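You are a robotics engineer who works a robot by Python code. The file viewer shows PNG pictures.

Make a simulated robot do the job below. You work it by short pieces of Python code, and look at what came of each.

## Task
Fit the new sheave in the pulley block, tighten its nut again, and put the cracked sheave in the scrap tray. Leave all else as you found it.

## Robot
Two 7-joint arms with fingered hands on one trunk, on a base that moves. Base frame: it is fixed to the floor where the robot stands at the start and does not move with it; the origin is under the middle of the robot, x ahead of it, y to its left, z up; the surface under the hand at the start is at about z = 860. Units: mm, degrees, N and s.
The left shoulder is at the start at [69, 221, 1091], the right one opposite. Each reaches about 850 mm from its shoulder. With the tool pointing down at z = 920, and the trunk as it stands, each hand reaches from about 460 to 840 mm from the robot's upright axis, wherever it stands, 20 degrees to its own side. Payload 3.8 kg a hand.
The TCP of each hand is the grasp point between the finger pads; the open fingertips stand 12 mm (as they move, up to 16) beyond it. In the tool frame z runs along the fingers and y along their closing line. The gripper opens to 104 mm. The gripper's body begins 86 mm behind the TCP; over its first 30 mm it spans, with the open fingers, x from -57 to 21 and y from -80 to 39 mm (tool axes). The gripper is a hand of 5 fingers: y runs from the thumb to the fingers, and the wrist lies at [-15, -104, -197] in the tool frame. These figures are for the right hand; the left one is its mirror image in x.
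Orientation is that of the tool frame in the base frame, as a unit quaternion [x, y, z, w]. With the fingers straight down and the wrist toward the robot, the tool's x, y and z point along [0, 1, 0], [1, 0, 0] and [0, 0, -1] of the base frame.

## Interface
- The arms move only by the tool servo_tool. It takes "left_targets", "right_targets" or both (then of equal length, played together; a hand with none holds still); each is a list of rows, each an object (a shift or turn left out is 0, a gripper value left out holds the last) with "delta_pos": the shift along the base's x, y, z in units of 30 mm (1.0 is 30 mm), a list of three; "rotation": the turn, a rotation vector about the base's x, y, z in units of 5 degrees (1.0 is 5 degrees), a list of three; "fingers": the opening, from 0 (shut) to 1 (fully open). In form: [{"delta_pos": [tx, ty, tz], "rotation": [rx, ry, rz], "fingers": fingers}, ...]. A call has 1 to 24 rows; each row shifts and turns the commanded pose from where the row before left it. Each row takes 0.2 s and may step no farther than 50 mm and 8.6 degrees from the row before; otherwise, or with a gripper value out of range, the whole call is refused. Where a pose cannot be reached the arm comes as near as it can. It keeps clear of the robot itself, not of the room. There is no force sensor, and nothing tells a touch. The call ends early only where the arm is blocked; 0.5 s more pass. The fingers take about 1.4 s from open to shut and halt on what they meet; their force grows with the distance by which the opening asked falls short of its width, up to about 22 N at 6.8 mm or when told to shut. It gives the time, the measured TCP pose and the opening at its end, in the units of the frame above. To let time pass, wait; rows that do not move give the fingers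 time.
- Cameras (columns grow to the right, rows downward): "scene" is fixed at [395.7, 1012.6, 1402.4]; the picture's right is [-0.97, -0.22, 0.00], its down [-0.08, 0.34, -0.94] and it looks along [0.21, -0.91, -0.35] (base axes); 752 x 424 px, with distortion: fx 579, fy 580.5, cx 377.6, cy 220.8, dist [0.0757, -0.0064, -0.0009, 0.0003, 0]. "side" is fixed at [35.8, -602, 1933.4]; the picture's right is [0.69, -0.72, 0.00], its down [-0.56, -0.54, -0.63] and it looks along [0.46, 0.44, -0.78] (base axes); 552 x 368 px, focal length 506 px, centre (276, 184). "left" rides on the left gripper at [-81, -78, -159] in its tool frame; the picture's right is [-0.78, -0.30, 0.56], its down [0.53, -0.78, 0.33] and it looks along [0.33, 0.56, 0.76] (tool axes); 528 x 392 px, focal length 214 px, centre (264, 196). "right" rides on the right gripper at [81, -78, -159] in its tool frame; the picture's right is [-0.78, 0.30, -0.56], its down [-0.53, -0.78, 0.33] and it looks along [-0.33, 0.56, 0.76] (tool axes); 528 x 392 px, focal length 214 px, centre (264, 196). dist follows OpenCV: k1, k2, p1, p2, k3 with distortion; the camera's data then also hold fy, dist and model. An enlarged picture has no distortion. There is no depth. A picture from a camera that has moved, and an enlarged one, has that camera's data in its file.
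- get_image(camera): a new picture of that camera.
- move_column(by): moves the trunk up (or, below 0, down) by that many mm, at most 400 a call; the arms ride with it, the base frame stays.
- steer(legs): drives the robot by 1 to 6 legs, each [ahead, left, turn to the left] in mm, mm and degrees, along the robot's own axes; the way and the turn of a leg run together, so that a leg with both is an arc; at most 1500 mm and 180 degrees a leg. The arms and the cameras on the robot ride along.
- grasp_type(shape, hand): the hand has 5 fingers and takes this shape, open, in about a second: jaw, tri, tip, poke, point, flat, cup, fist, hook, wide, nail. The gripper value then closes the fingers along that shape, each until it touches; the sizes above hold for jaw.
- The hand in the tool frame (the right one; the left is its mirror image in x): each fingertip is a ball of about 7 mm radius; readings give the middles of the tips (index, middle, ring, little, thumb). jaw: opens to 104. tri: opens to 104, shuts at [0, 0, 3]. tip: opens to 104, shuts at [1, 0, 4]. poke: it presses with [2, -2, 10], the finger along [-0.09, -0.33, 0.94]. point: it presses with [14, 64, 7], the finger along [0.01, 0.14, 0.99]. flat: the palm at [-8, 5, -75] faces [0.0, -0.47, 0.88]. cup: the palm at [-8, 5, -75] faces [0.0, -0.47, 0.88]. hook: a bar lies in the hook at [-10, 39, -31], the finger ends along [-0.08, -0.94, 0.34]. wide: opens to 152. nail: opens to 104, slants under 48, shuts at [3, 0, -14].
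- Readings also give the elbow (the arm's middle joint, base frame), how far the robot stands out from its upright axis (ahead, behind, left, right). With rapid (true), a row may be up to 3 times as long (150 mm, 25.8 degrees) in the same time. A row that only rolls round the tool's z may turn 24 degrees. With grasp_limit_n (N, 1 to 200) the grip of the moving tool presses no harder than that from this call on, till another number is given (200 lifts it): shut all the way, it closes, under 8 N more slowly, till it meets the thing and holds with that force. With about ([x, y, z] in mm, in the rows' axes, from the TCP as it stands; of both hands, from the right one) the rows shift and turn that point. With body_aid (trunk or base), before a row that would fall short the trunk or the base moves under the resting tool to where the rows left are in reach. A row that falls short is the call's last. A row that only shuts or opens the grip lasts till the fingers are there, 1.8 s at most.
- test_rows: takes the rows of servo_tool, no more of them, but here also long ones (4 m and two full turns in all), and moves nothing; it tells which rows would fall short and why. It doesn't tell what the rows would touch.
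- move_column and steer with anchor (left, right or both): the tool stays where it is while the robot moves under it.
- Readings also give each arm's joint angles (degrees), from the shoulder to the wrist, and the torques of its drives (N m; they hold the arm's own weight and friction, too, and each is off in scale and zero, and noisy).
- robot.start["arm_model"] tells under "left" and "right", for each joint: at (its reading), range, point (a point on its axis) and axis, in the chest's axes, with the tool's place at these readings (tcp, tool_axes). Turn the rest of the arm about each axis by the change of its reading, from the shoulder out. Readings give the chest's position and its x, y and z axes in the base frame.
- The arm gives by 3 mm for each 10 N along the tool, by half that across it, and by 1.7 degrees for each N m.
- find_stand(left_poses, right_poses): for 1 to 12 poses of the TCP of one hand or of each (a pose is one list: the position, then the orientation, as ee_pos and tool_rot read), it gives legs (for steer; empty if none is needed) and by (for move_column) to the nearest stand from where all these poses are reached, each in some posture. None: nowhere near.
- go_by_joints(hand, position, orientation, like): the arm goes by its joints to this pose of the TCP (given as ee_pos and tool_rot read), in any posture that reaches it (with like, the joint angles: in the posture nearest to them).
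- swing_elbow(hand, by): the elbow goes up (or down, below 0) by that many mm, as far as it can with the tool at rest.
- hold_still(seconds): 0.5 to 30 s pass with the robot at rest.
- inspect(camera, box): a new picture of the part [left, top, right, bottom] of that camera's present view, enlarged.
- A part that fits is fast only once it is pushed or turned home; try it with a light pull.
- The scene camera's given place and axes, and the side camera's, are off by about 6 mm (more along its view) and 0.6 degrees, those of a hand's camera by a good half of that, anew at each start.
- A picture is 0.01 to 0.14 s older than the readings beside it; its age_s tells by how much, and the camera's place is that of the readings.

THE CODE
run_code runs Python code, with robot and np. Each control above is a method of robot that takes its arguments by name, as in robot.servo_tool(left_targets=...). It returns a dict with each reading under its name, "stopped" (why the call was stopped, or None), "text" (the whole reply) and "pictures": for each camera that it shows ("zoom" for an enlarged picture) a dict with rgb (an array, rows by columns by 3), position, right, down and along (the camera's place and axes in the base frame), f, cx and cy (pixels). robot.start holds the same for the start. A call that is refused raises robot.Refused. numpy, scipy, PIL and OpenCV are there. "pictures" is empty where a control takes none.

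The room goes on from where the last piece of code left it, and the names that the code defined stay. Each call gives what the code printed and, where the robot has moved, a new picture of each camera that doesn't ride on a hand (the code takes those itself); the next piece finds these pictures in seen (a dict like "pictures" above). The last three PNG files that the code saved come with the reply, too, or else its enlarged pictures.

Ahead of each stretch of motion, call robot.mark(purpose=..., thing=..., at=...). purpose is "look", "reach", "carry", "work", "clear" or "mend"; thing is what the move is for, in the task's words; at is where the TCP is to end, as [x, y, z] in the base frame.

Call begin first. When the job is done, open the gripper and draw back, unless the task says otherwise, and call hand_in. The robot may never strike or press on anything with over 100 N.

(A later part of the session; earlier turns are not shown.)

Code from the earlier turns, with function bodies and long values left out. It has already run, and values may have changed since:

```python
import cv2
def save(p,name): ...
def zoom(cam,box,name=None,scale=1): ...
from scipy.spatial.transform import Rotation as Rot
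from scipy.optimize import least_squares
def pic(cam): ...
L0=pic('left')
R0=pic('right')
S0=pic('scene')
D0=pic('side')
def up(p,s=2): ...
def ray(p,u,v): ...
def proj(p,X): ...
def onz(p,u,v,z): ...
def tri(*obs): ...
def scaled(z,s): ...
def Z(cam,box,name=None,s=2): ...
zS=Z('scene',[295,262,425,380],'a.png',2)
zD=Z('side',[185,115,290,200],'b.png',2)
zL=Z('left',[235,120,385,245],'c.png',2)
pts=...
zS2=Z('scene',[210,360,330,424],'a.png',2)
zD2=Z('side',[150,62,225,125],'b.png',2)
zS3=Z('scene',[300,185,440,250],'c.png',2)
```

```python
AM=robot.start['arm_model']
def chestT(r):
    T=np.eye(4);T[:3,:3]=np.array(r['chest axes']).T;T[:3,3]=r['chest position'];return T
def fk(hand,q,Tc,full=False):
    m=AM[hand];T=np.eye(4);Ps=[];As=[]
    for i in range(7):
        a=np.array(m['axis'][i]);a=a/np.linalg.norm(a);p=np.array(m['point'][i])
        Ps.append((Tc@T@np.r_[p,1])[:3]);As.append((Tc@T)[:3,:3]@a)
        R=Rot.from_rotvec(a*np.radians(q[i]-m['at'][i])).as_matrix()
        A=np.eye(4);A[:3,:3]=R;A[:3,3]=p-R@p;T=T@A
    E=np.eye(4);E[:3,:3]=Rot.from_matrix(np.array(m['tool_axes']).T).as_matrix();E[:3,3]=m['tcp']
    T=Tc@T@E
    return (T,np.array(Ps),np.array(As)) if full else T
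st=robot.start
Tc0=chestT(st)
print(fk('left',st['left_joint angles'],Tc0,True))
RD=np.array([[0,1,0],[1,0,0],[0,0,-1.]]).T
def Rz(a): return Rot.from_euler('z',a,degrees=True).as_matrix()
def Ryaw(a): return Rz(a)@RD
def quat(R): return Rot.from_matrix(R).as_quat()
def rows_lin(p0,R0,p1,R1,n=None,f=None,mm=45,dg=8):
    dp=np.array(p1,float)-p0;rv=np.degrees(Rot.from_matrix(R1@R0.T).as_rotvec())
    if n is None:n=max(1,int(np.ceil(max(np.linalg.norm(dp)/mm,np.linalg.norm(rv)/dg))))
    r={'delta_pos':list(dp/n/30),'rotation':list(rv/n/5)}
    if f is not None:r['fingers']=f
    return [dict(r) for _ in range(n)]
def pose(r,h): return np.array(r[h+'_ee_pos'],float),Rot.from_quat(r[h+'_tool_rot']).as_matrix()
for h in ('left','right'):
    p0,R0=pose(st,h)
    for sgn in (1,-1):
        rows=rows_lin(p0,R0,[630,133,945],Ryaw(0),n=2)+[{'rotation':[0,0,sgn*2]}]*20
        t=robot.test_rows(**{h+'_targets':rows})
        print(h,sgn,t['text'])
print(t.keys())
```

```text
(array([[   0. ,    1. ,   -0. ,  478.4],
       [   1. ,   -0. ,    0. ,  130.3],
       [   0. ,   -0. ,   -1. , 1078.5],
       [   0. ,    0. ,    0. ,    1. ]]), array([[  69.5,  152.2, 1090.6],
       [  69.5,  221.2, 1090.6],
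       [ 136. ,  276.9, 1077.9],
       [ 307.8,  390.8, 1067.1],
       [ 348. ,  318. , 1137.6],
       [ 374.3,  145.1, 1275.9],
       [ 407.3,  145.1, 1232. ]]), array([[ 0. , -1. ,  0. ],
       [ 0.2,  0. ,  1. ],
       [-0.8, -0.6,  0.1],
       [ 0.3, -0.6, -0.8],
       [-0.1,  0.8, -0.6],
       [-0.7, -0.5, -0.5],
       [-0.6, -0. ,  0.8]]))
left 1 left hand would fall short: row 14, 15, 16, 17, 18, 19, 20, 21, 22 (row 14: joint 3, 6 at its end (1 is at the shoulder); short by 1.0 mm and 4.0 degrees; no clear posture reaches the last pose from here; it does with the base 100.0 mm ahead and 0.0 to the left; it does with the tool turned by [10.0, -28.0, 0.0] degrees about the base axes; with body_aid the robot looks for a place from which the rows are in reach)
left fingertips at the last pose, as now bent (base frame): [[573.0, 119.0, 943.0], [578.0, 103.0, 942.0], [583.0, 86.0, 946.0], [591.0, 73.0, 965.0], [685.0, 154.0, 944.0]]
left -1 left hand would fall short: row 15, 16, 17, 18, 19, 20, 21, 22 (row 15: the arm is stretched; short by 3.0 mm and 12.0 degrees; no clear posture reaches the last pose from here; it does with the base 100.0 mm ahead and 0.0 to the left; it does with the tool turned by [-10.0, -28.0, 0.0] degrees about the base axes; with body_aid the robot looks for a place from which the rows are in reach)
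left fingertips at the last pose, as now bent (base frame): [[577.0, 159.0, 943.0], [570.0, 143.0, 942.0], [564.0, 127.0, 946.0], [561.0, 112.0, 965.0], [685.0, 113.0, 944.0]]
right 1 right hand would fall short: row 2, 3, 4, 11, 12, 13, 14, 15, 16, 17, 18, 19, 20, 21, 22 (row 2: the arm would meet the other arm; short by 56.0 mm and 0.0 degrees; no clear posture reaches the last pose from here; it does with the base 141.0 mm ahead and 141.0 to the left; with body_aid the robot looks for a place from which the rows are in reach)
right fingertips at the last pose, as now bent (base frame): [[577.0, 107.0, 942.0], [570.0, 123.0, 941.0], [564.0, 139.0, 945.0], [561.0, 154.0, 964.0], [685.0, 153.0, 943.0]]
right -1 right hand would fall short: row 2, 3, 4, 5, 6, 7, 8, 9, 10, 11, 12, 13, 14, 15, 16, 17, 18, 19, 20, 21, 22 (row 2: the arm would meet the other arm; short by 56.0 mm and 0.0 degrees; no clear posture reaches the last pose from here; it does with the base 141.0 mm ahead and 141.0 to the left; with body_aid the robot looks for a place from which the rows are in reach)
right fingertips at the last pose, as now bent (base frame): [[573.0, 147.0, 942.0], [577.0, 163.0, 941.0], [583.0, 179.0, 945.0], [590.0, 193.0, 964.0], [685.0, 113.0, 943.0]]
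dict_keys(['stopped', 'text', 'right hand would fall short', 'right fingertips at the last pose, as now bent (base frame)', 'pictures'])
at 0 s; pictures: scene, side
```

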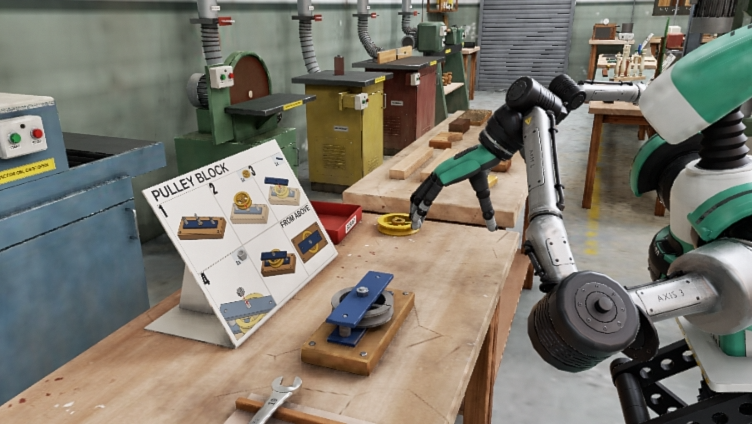

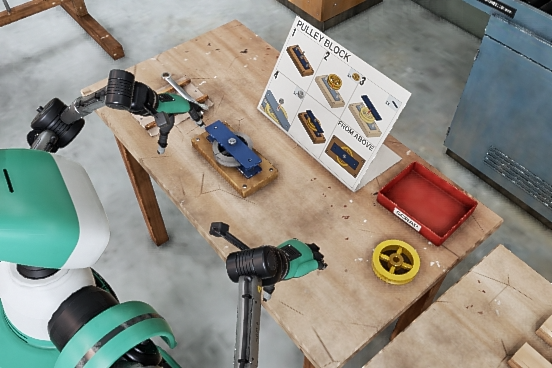

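```python
zD3=Z('side',[360,225,440,295],'a.png',2)
zR=Z('right',[170,40,345,180],'b.png',2)
zR2=Z('right',[0,0,150,90],'c.png',2)
```

```text
at 0 s; pictures: a.png, b.png, c.png
```

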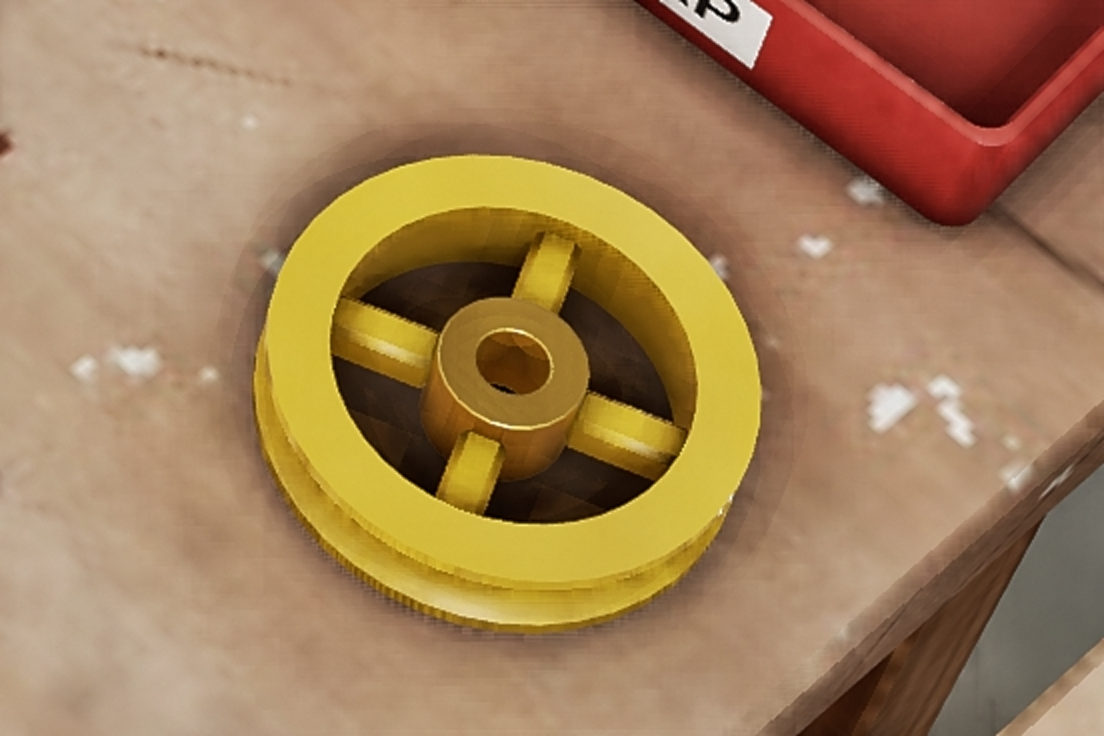

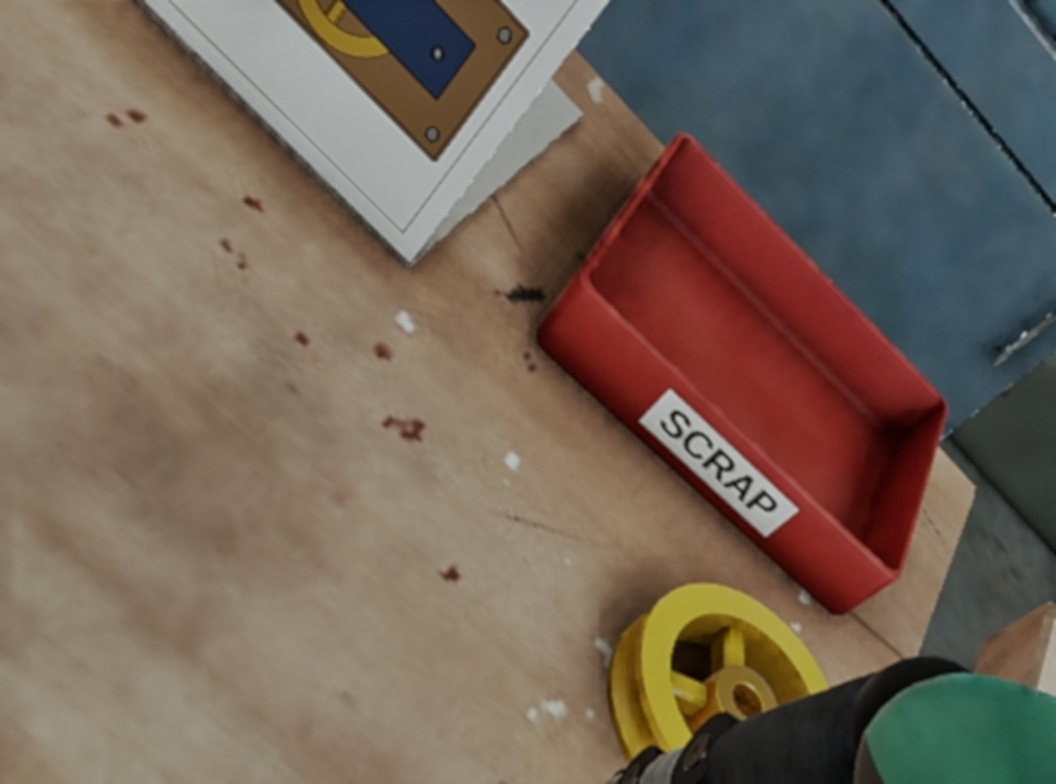

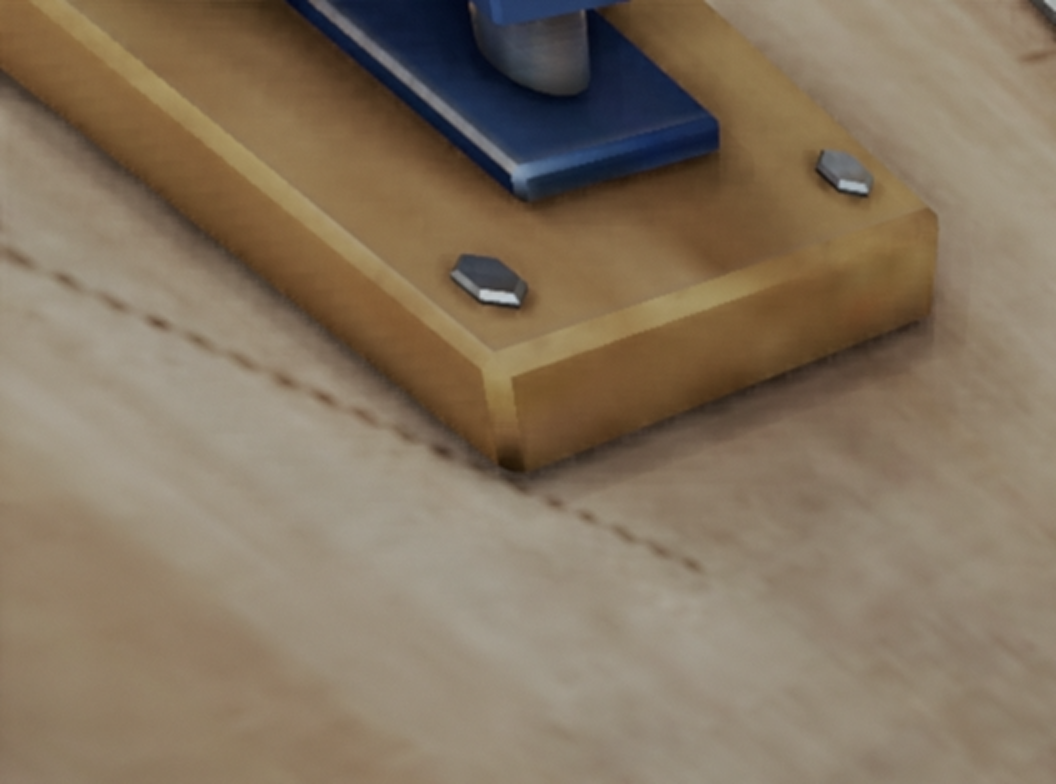

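```python
zD4=Z('side',[310,150,490,270],'a.png',2)
zL2=Z('left',[350,0,528,110],'b.png',2)
zS4=Z('scene',[300,215,440,295],'c.png',2)
```

```text
at 0 s; pictures: a.png, b.png, c.png
```

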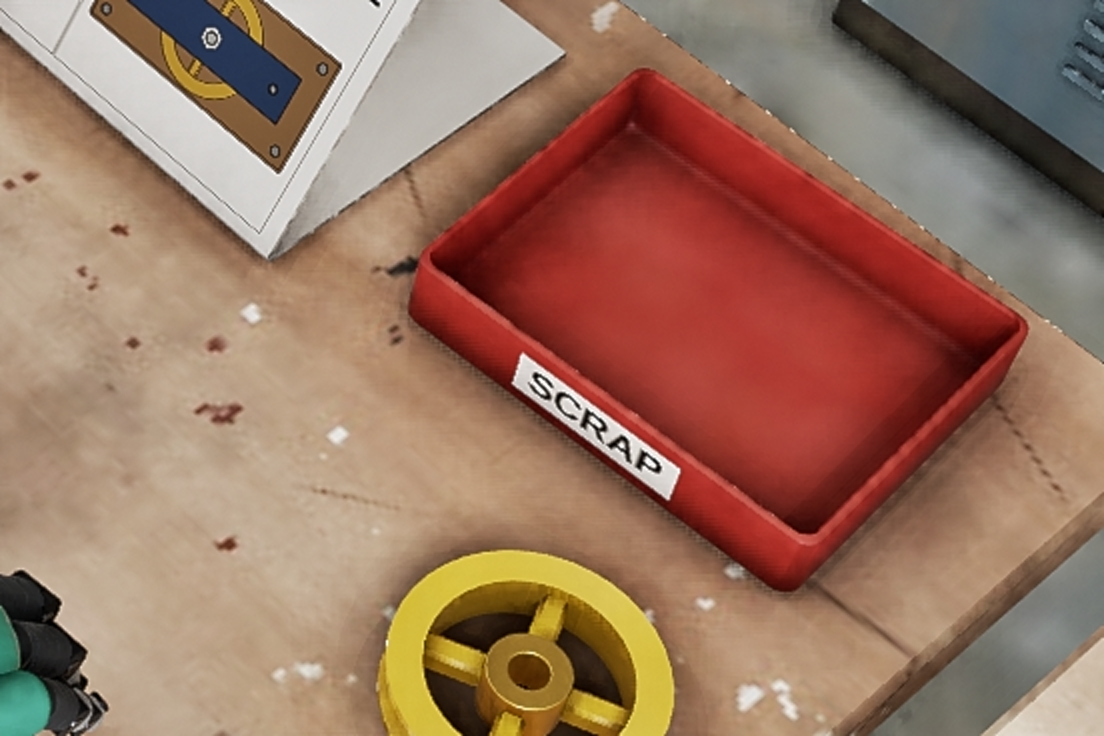

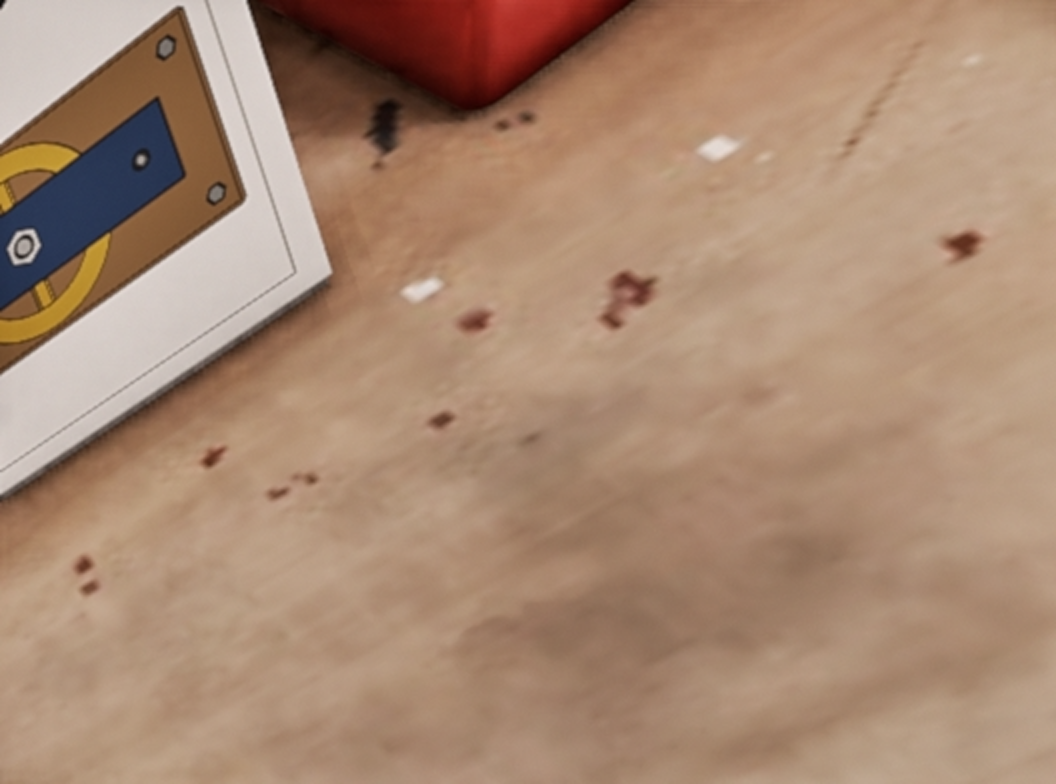

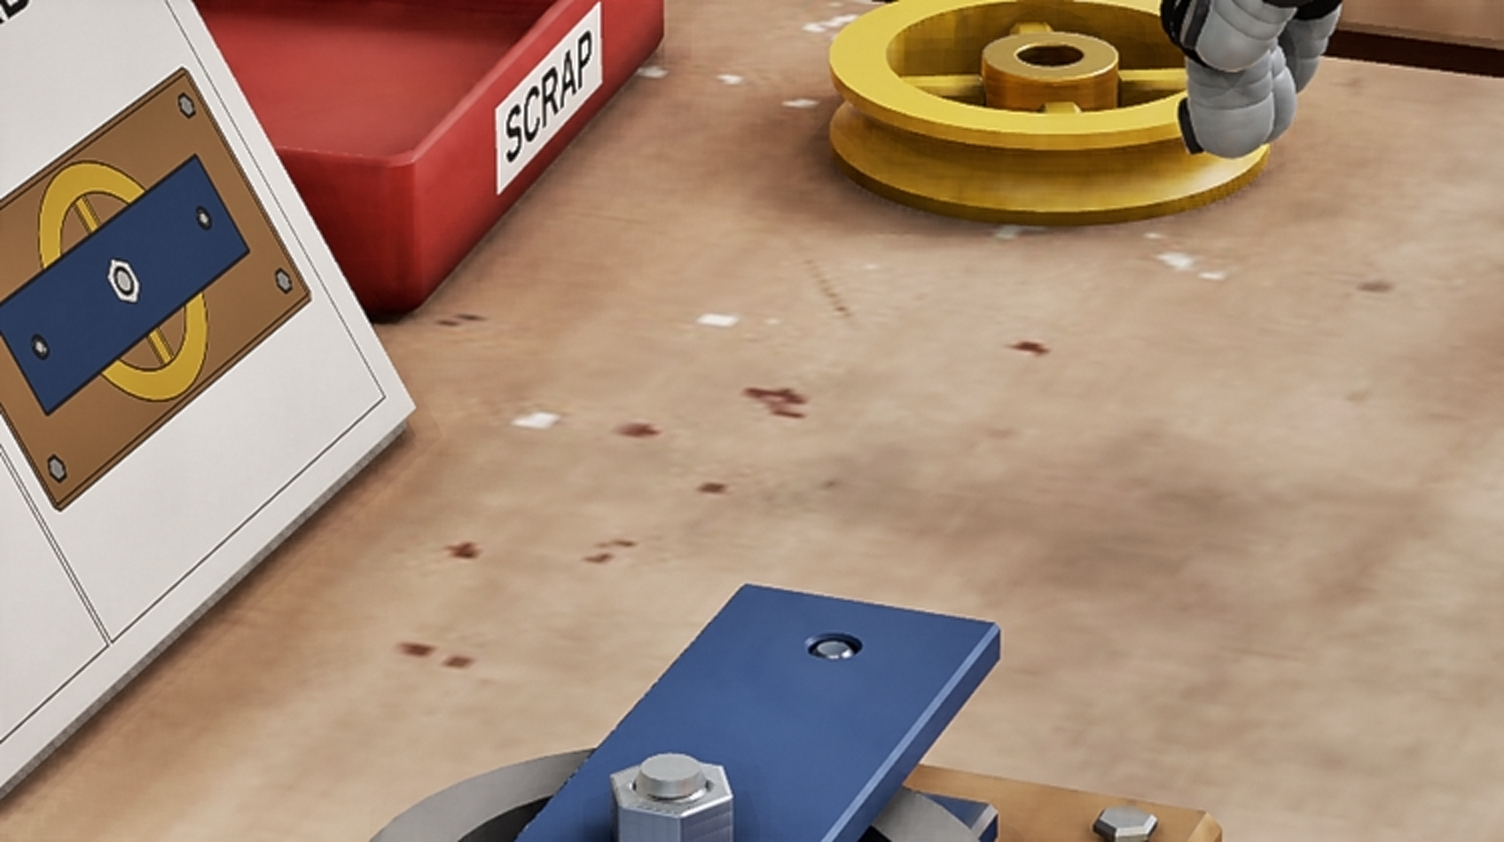

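```python
for p in (zS,zS2,zS3,zS4):p['cam']='scene';p['view']='scene'
for p in (zD,zD2,zD3,zD4):p['cam']='side';p['view']='side'
for p in (zL,zL2):p['cam']='left';p['view']='L0'
for p in (zR,zR2):p['cam']='right';p['view']='R0'
pts['bRn'].append((zR2,488,273)); pts['bRf'].append((zR2,845,166))
pts.update({
't_w1':[(zS4,536,420),(zD4,251,313),(zL2,422,290),(zR,405,322)],
't_w2':[(zS4,717,320),(zD4,338,435),(zL2,718,148),(zR,512,460)],
't_r1':[(zS4,638,430),(zD4,216,344),(zL2,475,320),(zR,383,352)],
't_r2':[(zS4,712,488),(zD4,133,343),(zL2,441,420),(zR,302,339)],
't_r3':[(zS4,463,550),(zD4,120,230),(zL2,213,457),(zR,253,204)],
't_r4':[(zS4,416,650),(zD4,30,176),(zL2,84,565),(zR,136,116)],
't_r5':[(zS4,457,661),(zD4,10,184),(zL2,89,587),(zR,114,120)],
't_r6':[(zS4,1030,347),(zD4,226,544),(zL2,962,244),(zR,450,573)],
't_w3':[(zS4,729,78),(zD4,705,603),(zR,796,627)],
'card1':[(zS4,283,280),(zD4,275,151),(zL2,217,192),(zR,432,134)],
'card2':[(zS4,186,104),(zD4,322,69),(zL2,166,47),(zR,504,35)],
'card3':[(zS4,384,397),(zD4,259,232),(zL2,296,271),(zR,403,231)],
'lab1':[(zS4,496,108),(zD4,522,353),(zR,669,389)],
'lab2':[(zS4,601,2),(zD4,681,468),(zR,798,509)],
'hub':[(zS4,1050,55),(zD3,514,361),(zR,741,699)],
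'jawF':[(zS2,905,224),(zD2,797,547)],
'railF':[(zS2,373,479),(zD2,773,374)],
't_boardF':None,
})
del pts['t_boardF']
pts['boardF']=[(zS2,517,433),(zD2,860,490)]
pts['t_Y']=pts.pop('tabY')
CAMS=['scene','side','left','right']
def corr(p,c,vw=None):
    q=dict(p);B=np.stack([p['right'],p['down'],p['along']],1)
    B=Rot.from_matrix(B).as_matrix()
    if vw is not None:c=c+vw
    B2=B@Rot.from_rotvec(np.radians(c[3:])).as_matrix()
    q['position']=p['position']+B@c[:3];q['right'],q['down'],q['along']=B2.T
    return q
CAL={c:np.zeros(6) for c in CAMS};VW={};PX={}
def BA(extra=None,verbose=True):
    global ZT
    names=list(pts);views=sorted({o[0]['view'] for k in names for o in pts[k] if o[0]['cam'] in('left','right')})
    x0=np.r_[np.concatenate([CAL[c] for c in CAMS]),np.zeros(6*len(views)),860,np.concatenate([PX.get(k,tri(*pts[k])[0] if len(pts[k])>1 else onz(*pts[k][0],860)) for k in names])]
    nv=len(views)
    def unpack(x):
        return {c:x[6*i:6*i+6] for i,c in enumerate(CAMS)},{v:x[24+6*i:30+6*i] for i,v in enumerate(views)},x[24+6*nv],dict(zip(names,x[25+6*nv:].reshape(-1,3)))
    def res(x,rep=False):
        C,V,zt,P=unpack(x);r=[];cache={}
        for c in CAMS:
            s=np.array([4,4,7,.4,.4,.4]) if c in('scene','side') else np.array([2.2,2.2,3.5,.25,.25,.25])
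            r+=list(C[c]/s)
        for v in views:r+=list(V[v]/np.array([.3,.3,.3,.06,.06,.06]))
        r.append((zt-860)/4)
        for k in names:
            e=[]
            for p,u,v in pts[k]:
                if id(p) not in cache:cache[id(p)]=corr(p,C[p['cam']],V.get(p['view']))
                d=proj(cache[id(p)],P[k])[0]-[u,v];r+=list(d/1.5);e.append(round(float(np.hypot(*d)),1))
            if k.startswith('t_'):r.append((P[k][2]-zt)/.2)
            if rep:print(k,P[k],e)
        if extra:r+=list(extra(P,C,V))
        return np.array(r)
    s=least_squares(res,x0,loss='soft_l1',f_scale=2)
    C,V,ZT,P=unpack(s.x);CAL.update(C);VW.update(V);PX.update(P)
    if verbose:res(s.x,True)
    print({c:np.round(v,2).tolist() for c,v in C.items()},'table',ZT)
    cov=np.linalg.inv(s.jac.T@s.jac);i=25+6*nv+3*names.index('stud');print('stud',P['stud'],'sd',np.sqrt(np.diag(cov)[i:i+3]))
def C_(p): return corr(p,CAL[p['cam']],VW.get(p.get('view')))
def lev(P,C,V):
    return [(P[a][2]-P[b][2])/.3 for a,b in [('pinR','pinL'),('bRn','bLn'),('bRn','bRf'),('cRf','cLn'),('cRn','cLf'),('cRn','cLn')]]
BA(lev)
zj=PX['jawF'][2]
print('jaw',[onz(C_(zS2),u,v,zj) for u,v in [(905,224),(869,329),(941,356),(1033,333),(1071,230)]])
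print('ring',onz(C_(zD2),298,153,zj+1.5))
print('rails',[onz(C_(zD2),u,v,PX['railF'][2]) for u,v in [(773,374),(796,393),(566,187),(588,205),(212,372)]])
```

```text
stud [633.4 134.1 944.7] [1.2, 1.7, 3.4]
pinR [624.2  56.7 931.5] [0.4, 1.3, 0.8]
pinL [643.1 211.3 931.5] [0.6, 0.9]
bRn [575.8  30.5 890.1] [0.3, 0.6, 0.8, 0.6]
bLn [602.  248.6 890.1] [0.6, 0.6, 0.8]
bRf [664.9  19.4 890.2] [0.5, 1.2, 1.7]
cRf [645.8  34.4 931.4] [0.5, 0.8, 0.7]
cRn [597.6  39.7 931.2] [1.4, 0.7, 1.4]
cLn [621.4 233.  931.4] [1.6, 1.0, 8.0]
cLf [669.4 227.6 931.2] [0.4, 0.5]
crack [580.  144.9 922.3] [0.2, 1.1, 1.0]
t_w1 [ 751.2 -190.9  858.1] [0.6, 0.5, 0.6, 0.8]
t_w2 [ 726.3 -256.7  858.1] [0.4, 0.3, 0.2, 0.6]
t_r1 [ 727.7 -190.7  858.2] [0.2, 1.0, 0.6, 0.7]
t_r2 [ 703.8 -164.2  858.1] [0.2, 0.5, 0.5, 0.9]
t_r3 [ 747.3 -120.5  858.2] [1.0, 0.6, 0.5, 0.9]
t_r4 [742.9 -71.9 858.1] [0.4, 0.3, 0.3, 0.5]
t_r5 [733.1 -68.3 858.2] [0.8, 0.3, 0.8, 0.8]
t_r6 [ 652.1 -256.9  858.2] [0.3, 1.2, 0.8, 0.4]
t_w3 [ 763.2 -413.6  858.2] [0.5, 1.0, 1.1]
card1 [ 799.  -159.8  900. ] [0.1, 0.2, 0.5, 0.5]
card2 [ 820.5 -162.3  938.2] [0.6, 0.5, 0.3, 0.3]
card3 [ 780.2 -170.5  869.8] [0.8, 0.5, 0.8, 0.6]
lab1 [ 790.9 -296.9  890.5] [0.1, 0.4, 0.4]
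lab2 [ 787.1 -376.8  890.4] [2.1, 1.9, 1.5]
hub [ 673.9 -385.1  882. ] [1.4, 1.6, 4.4]
jawF [708.4 324.2 884. ] [1.3, 3.5]
railF [750.  380.9 881.8] [0.8, 1.9]
boardF [749.2 347.3 863.7] [0.9, 2.4]
t_Y [538.3  90.3 858.1] [1.1, 0.7, 0.8]
{'scene': [-1.12, -1.66, -0.87, 0.09, -0.37, 0.02], 'side': [-0.27, -1.29, 3.35, -0.57, -0.01, 0.04], 'left': [0.26, -0.98, 1.78, -0.14, -0.22, 0.02], 'right': [-0.35, 1.18, -3.66, -0.1, -0.19, 0.12]} table 858.1604255055746
stud [633.4 134.1 944.7] sd [2.2 2.  2.1]
jaw [array([708.2, 324.3, 884. ]), array([704.5, 344.6, 884. ]), array([694.3, 347.6, 884. ]), array([685.5, 341. , 884. ]), array([688.4, 320.9, 884. ])]
ring [718.1 539.6 885.5]
rails [array([750.6, 381.2, 881.8]), array([749.9, 371.1, 881.8]), array([762.1, 479.3, 881.8]), array([761.3, 469.2, 881.8]), array([648.4, 489.3, 881.8])]
at 0 s; pictures: none, as the robot has not moved
```

```python
zLn=Z('left',[270,165,298,186],'a.png',2); zLn['cam']='left';zLn['view']='L0'
zSn=Z('scene',[350,282,374,300],'b.png',1); zSn['cam']='scene';zSn['view']='scene'
print(zLn['f'],zSn['f'])
def P3(x): return np.array(x,float)
def path_rows(p0,R0,wps,mm=42,dg=7.5,f=None,n=None,ease=True,rnd=25):
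    """wps: list of (pos,R); rounded corners, eased speed. f: None, value, or (f0,f1)"""
    P=[P3(p0)]+[P3(w[0]) for w in wps];Rs=[R0]+[w[1] for w in wps]
    rv=[np.degrees(Rot.from_matrix(R@R0.T).as_rotvec()) for R in Rs]
    V=np.array([np.r_[p,r*mm/dg] for p,r in zip(P,rv)])
    pl=[V[0]]
    for i in range(1,len(V)-1):
        a=V[i-1]-V[i];b=V[i+1]-V[i];la=np.linalg.norm(a);lb=np.linalg.norm(b)
        if la<1e-6 or lb<1e-6:continue
        A=V[i]+a/la*min(rnd,la/2);B=V[i]+b/lb*min(rnd,lb/2)
        for t in np.linspace(0,1,9):pl.append((1-t)**2*A+2*t*(1-t)*V[i]+t*t*B)
    pl.append(V[-1]);pl=np.array(pl);d=np.diff(pl,axis=0)
    ds=np.maximum(np.linalg.norm(d[:,:3],axis=1),np.linalg.norm(d[:,3:],axis=1))+1e-9
    s=np.r_[0,np.cumsum(ds)]
    def prof(n):
        w=np.ones(n)
        if ease and n>=4:w[0]=.55;w[-1]=.4;w[-2]=.8
        return w/w.sum()
    if n is None:
        n=1
        while prof(n).max()*s[-1]>mm:n+=1
    S=np.r_[0,np.cumsum(prof(n))]*s[-1]
    Q=np.stack([np.interp(S,s,pl[:,j]) for j in range(6)],1);rows=[]
    for i in range(n):
        Ra=Rot.from_rotvec(np.radians(Q[i,3:]*dg/mm));Rb=Rot.from_rotvec(np.radians(Q[i+1,3:]*dg/mm))
        r={'delta_pos':[float(v) for v in (Q[i+1,:3]-Q[i,:3])/30],'rotation':[float(v) for v in np.degrees((Rb*Ra.inv()).as_rotvec())/5]}
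        if f is not None:r['fingers']=float(f if np.isscalar(f) else f[0]+(f[1]-f[0])*min(1,(i+1)/max(1,n-1)))
        rows.append(r)
    return rows
CMD={h:pose(st,h) for h in('left','right')}
CMD={h:(CMD[h][0],RD.copy()) for h in CMD}
LAST=st;LOG=[]
def adv(pr,rows):
    p,R=pr;p=p.copy()
    for r in rows:
        p=p+30*P3(r.get('delta_pos',[0,0,0]));R=Rot.from_rotvec(np.radians(5*P3(r.get('rotation',[0,0,0])))).as_matrix()@R
    return p,R
def yaw(R): return np.degrees(np.arctan2(R[1,1],R[0,1]))
def rep(r,h):
    p,R=pose(r,h);e=np.degrees(Rot.from_matrix(R@CMD[h][1].T).as_rotvec())
    print(f"t={r['time_s']} {h} pos",p,'yaw %.1f'%yaw(R),'err',p-CMD[h][0],e,'w',r[h+'_width'],'stop',r['stopped'])
    print('   q',r[h+'_joint angles'],'tq',r[h+'_joint torques'],'chest',r['chest position'])
def run(left=None,right=None,quiet=False,**kw):
    global LAST
    a={}
    if left and right:
        n=max(len(left),len(right));left=left+[{}]*(n-len(left));right=right+[{}]*(n-len(right))
    n=len(left or right)
    for i in range(0,n,24):
        a={}
        if left:a['left_targets']=[r if r else {'delta_pos':[0,0,0]} for r in left[i:i+24]]
        if right:a['right_targets']=[r if r else {'delta_pos':[0,0,0]} for r in right[i:i+24]]
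        r=robot.servo_tool(**a,**kw);LAST=r;LOG.append({k:v for k,v in r.items() if k!='pictures'})
        for h in('left','right'):
            if h+'_targets' in a:CMD[h]=adv(CMD[h],a[h+'_targets'])
        if r['stopped']:print('STOPPED',r['stopped'],r['text'][:600]);break
    if not quiet:
        if left:rep(r,'left')
        if right:rep(r,'right')
    return r
def rows_to(h,wps,**k): return path_rows(*CMD[h],wps,**k)
def test(h,wps,start=None):
    rows=[];p,R=CMD[h]
    for w in wps:
        rows+=rows_lin(p,R,w[0],w[1],n=1);p,R=P3(w[0]),w[1]
    print(robot.test_rows(**{h+'_targets':rows})['text'])
N0=PX['stud'].copy()
def dirv(a): return np.array([np.cos(np.radians(a)),np.sin(np.radians(a)),0])
test('left',[([707,436,960],Ryaw(-6.5)),([707,436,884],Ryaw(-6.5)),([707,436,960],Ryaw(-6.5))]+[(np.r_[N0[:2],937]+100*dirv(a),Ryaw(a-90)) for a in (115,130,145,160,175,190,205)])
```

```text
6842.8 8889.4
every row is in reach
left fingertips at the last pose, as now bent (base frame): [[523.0, 147.0, 935.0], [507.0, 141.0, 934.0], [492.0, 135.0, 938.0], [479.0, 126.0, 957.0], [567.0, 39.0, 936.0]]
at 0 s; pictures: scene, side, a.png, b.png
```

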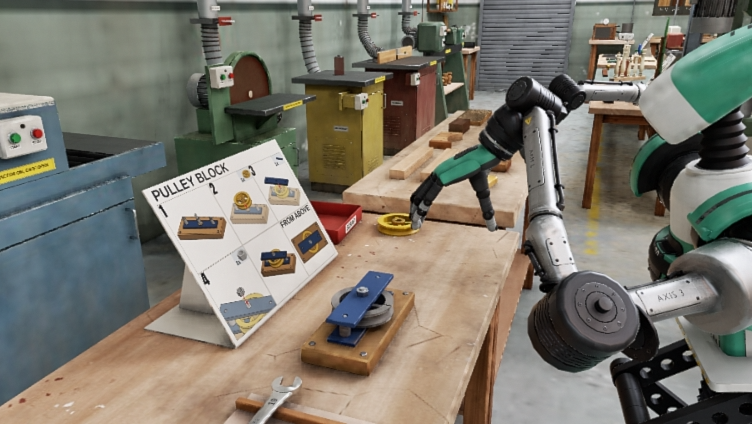

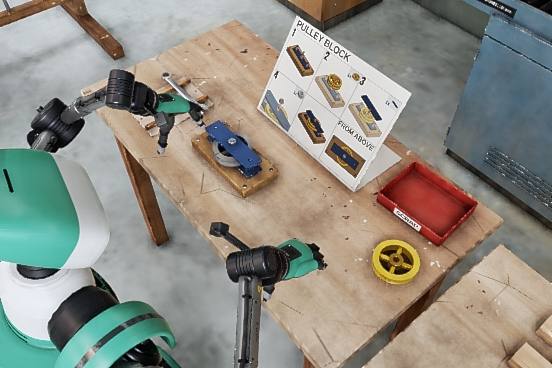

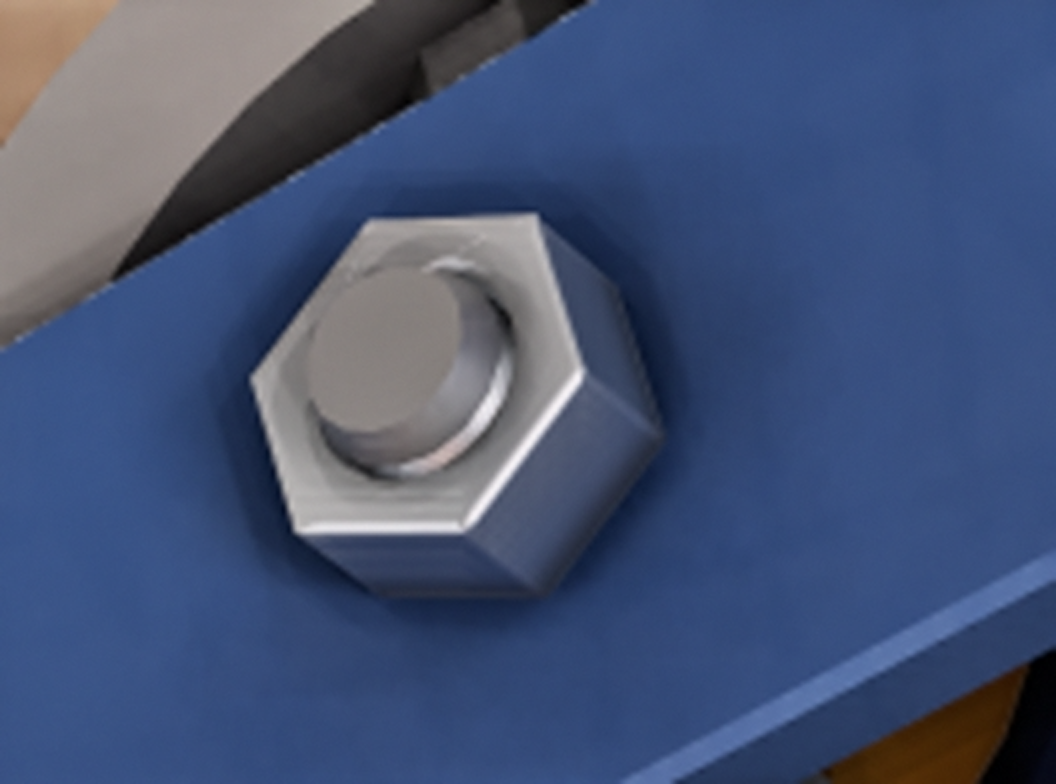

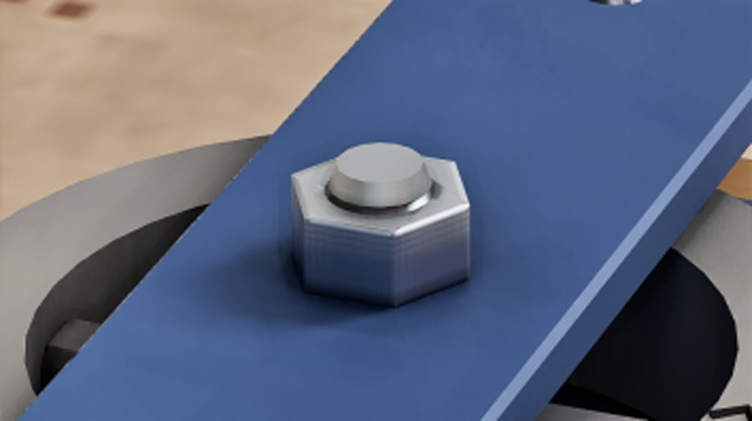

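```python
def hexfit(p,uv,z):
    Q=np.array([onz(p,u,v,z) for u,v in uv]);c=Q.mean(0);d=Q-c
    a=np.degrees(np.angle(np.sum(np.exp(6j*np.arctan2(d[:,1],d[:,0])))))/6%60
    return c,a,np.linalg.norm(d,axis=1),np.degrees(np.arctan2(d[:,1],d[:,0]))%60
print(hexfit(C_(zLn),[(370,219),(537,212),(585,374),(466,530),(298,532),(250,380)],941.3))
print(tri((C_(zLn),466,530),(C_(zSn),470,206)),tri((C_(zLn),545,596),(C_(zSn),470,277)),tri((C_(zLn),384,347),(C_(zSn),379,161)))
robot.mark(purpose='reach',thing='spanner',at=[707,436,884])
r=run(left=rows_to('left',[([640,350,1040],Ryaw(-4)),([707,436,955],Ryaw(-6.5))],f=(1,.42),rnd=90))
print(r['left_fingertips'])
nview=0
def tag(p,cam,view): p['cam']=cam;p['view']=view;return p
L1=tag(scaled(pic('left'),2),'left','L1');save(L1,'a.png')
```

```text
(array([634.1, 134.4, 941.3]), np.float64(53.150104626006105), array([11.1, 11.1, 11. , 11. , 10.9, 11.1]), array([52.9, 53.3, 51.9, 53.8, 53.2, 53.9]))
(array([622.8, 135.5, 941.7]), [0.1, 0.1]) (array([622.8, 135.6, 932.6]), [0.0, 0.0]) (array([633.7, 134.2, 945.4]), [0.0, 0.0])
t=3.0 left pos [706.8 437.7 955.4] yaw -6.5 err [-0.2  1.7  0.4] [0.2 0.1 0. ] w 41.6 stop None
   q [91.0, 45.2, -50.5, 47.8, 68.8, -70.9, -11.1] tq [15.89, 0.83, 5.03, 4.16, 0.4, 1.18, -0.13] chest [29.4, 0.8, 1101.1]
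[[-6.0, 27.2, 3.8], [12.0, 28.2, 4.7], [27.1, 29.5, 0.5], [42.2, 31.4, -11.8], [0.1, -27.2, 3.3]]
at 3 s; pictures: scene, side, a.png
```

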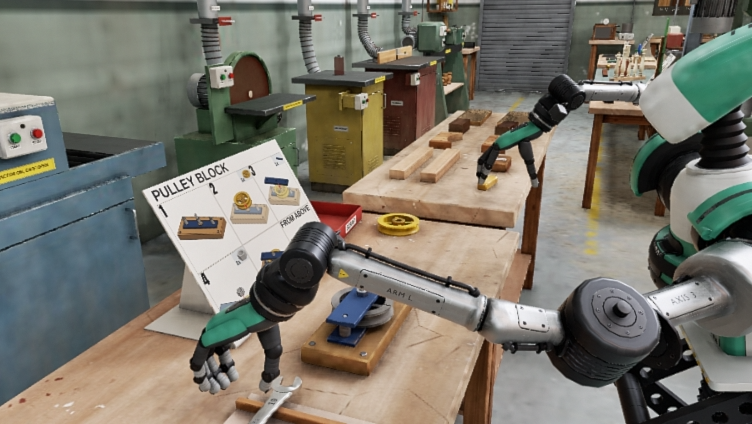

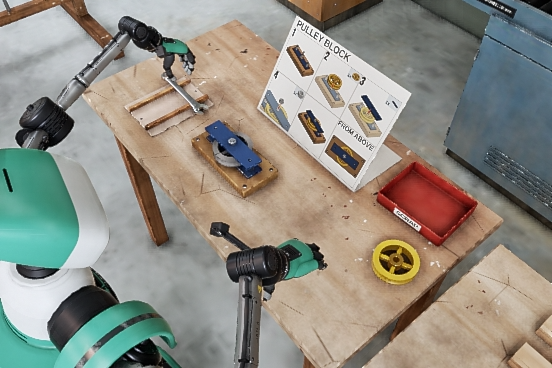

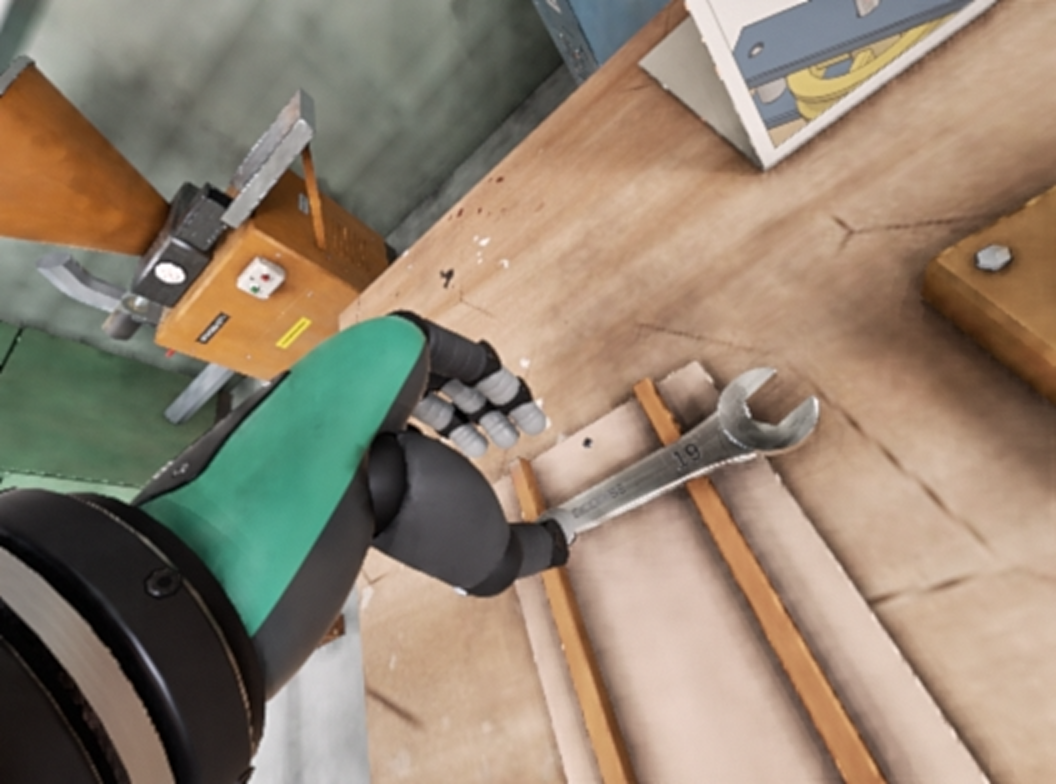

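```python
def ZZ(cam,box,name=None,view=None,s=2):
    return tag(Z(cam,box,name,s),cam,view or cam)
l1a=ZZ('left',[305,165,420,250],'a.png','L1')
l1b=ZZ('left',[250,185,380,285],'b.png','L1')
d1=ZZ('side',[155,65,225,120],'c.png')
```

```text
at 3 s; pictures: a.png, b.png, c.png
```

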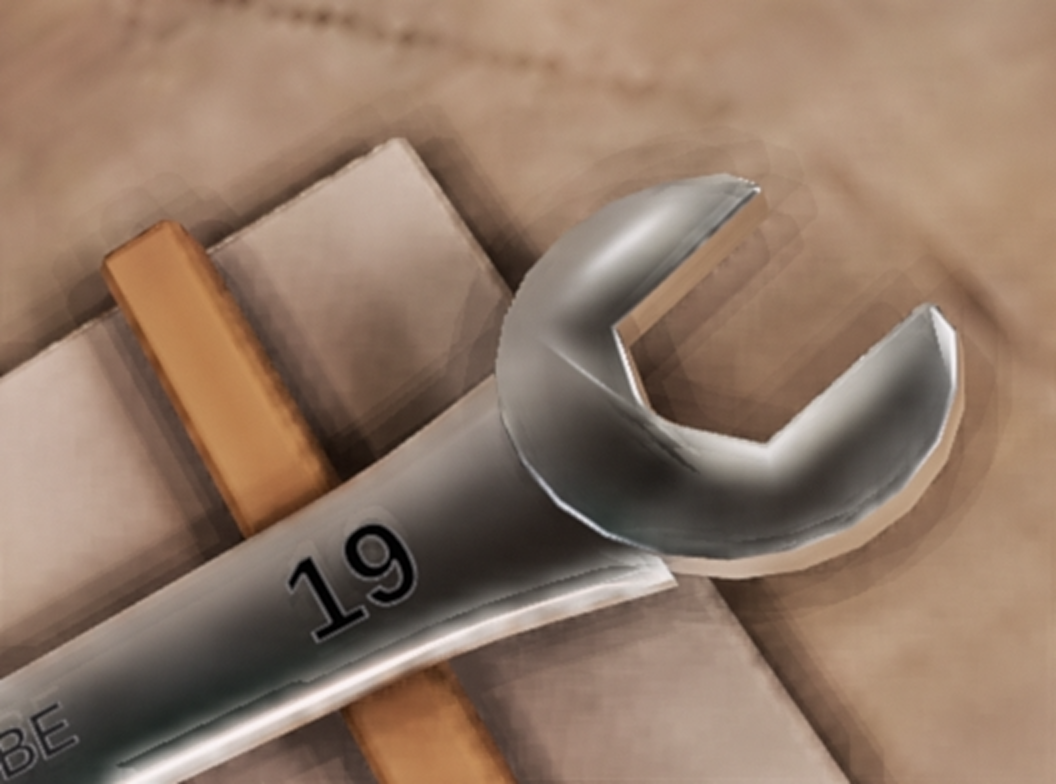

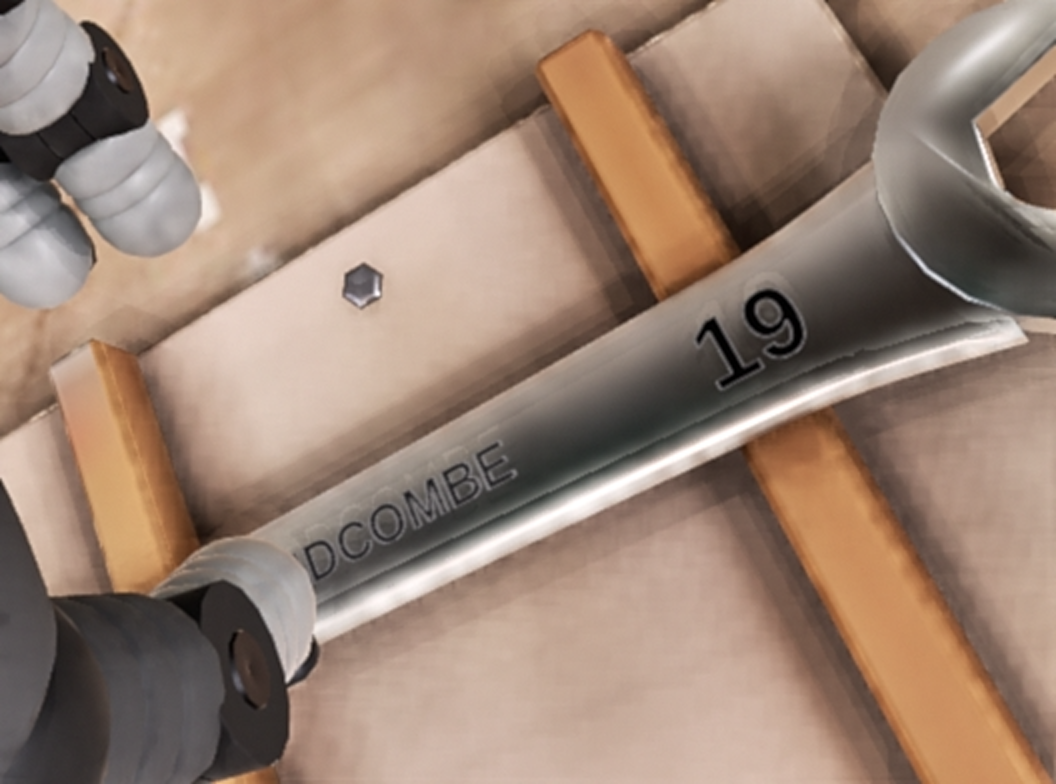

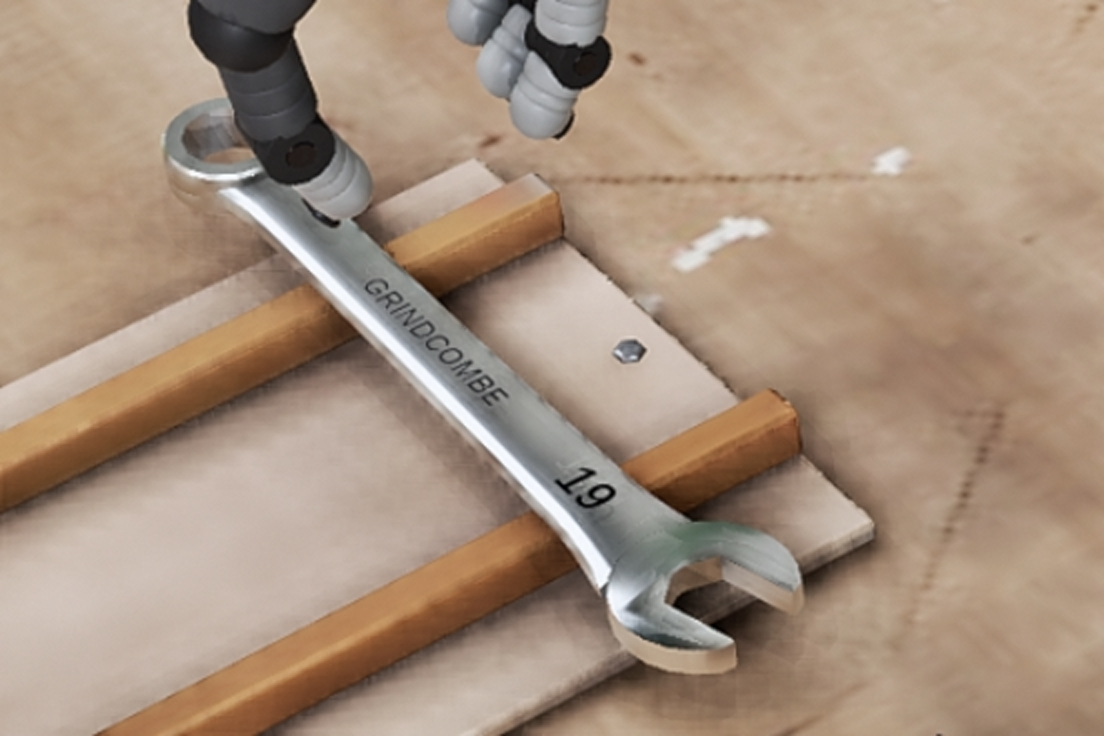

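```python
l1c=ZZ('left',[360,0,528,150],'a.png','L1')
s1=ZZ('scene',[215,310,335,395],'b.png')
d1b=ZZ('side',[200,75,300,145],'c.png')
```

```text
at 3 s; pictures: a.png, b.png, c.png
```

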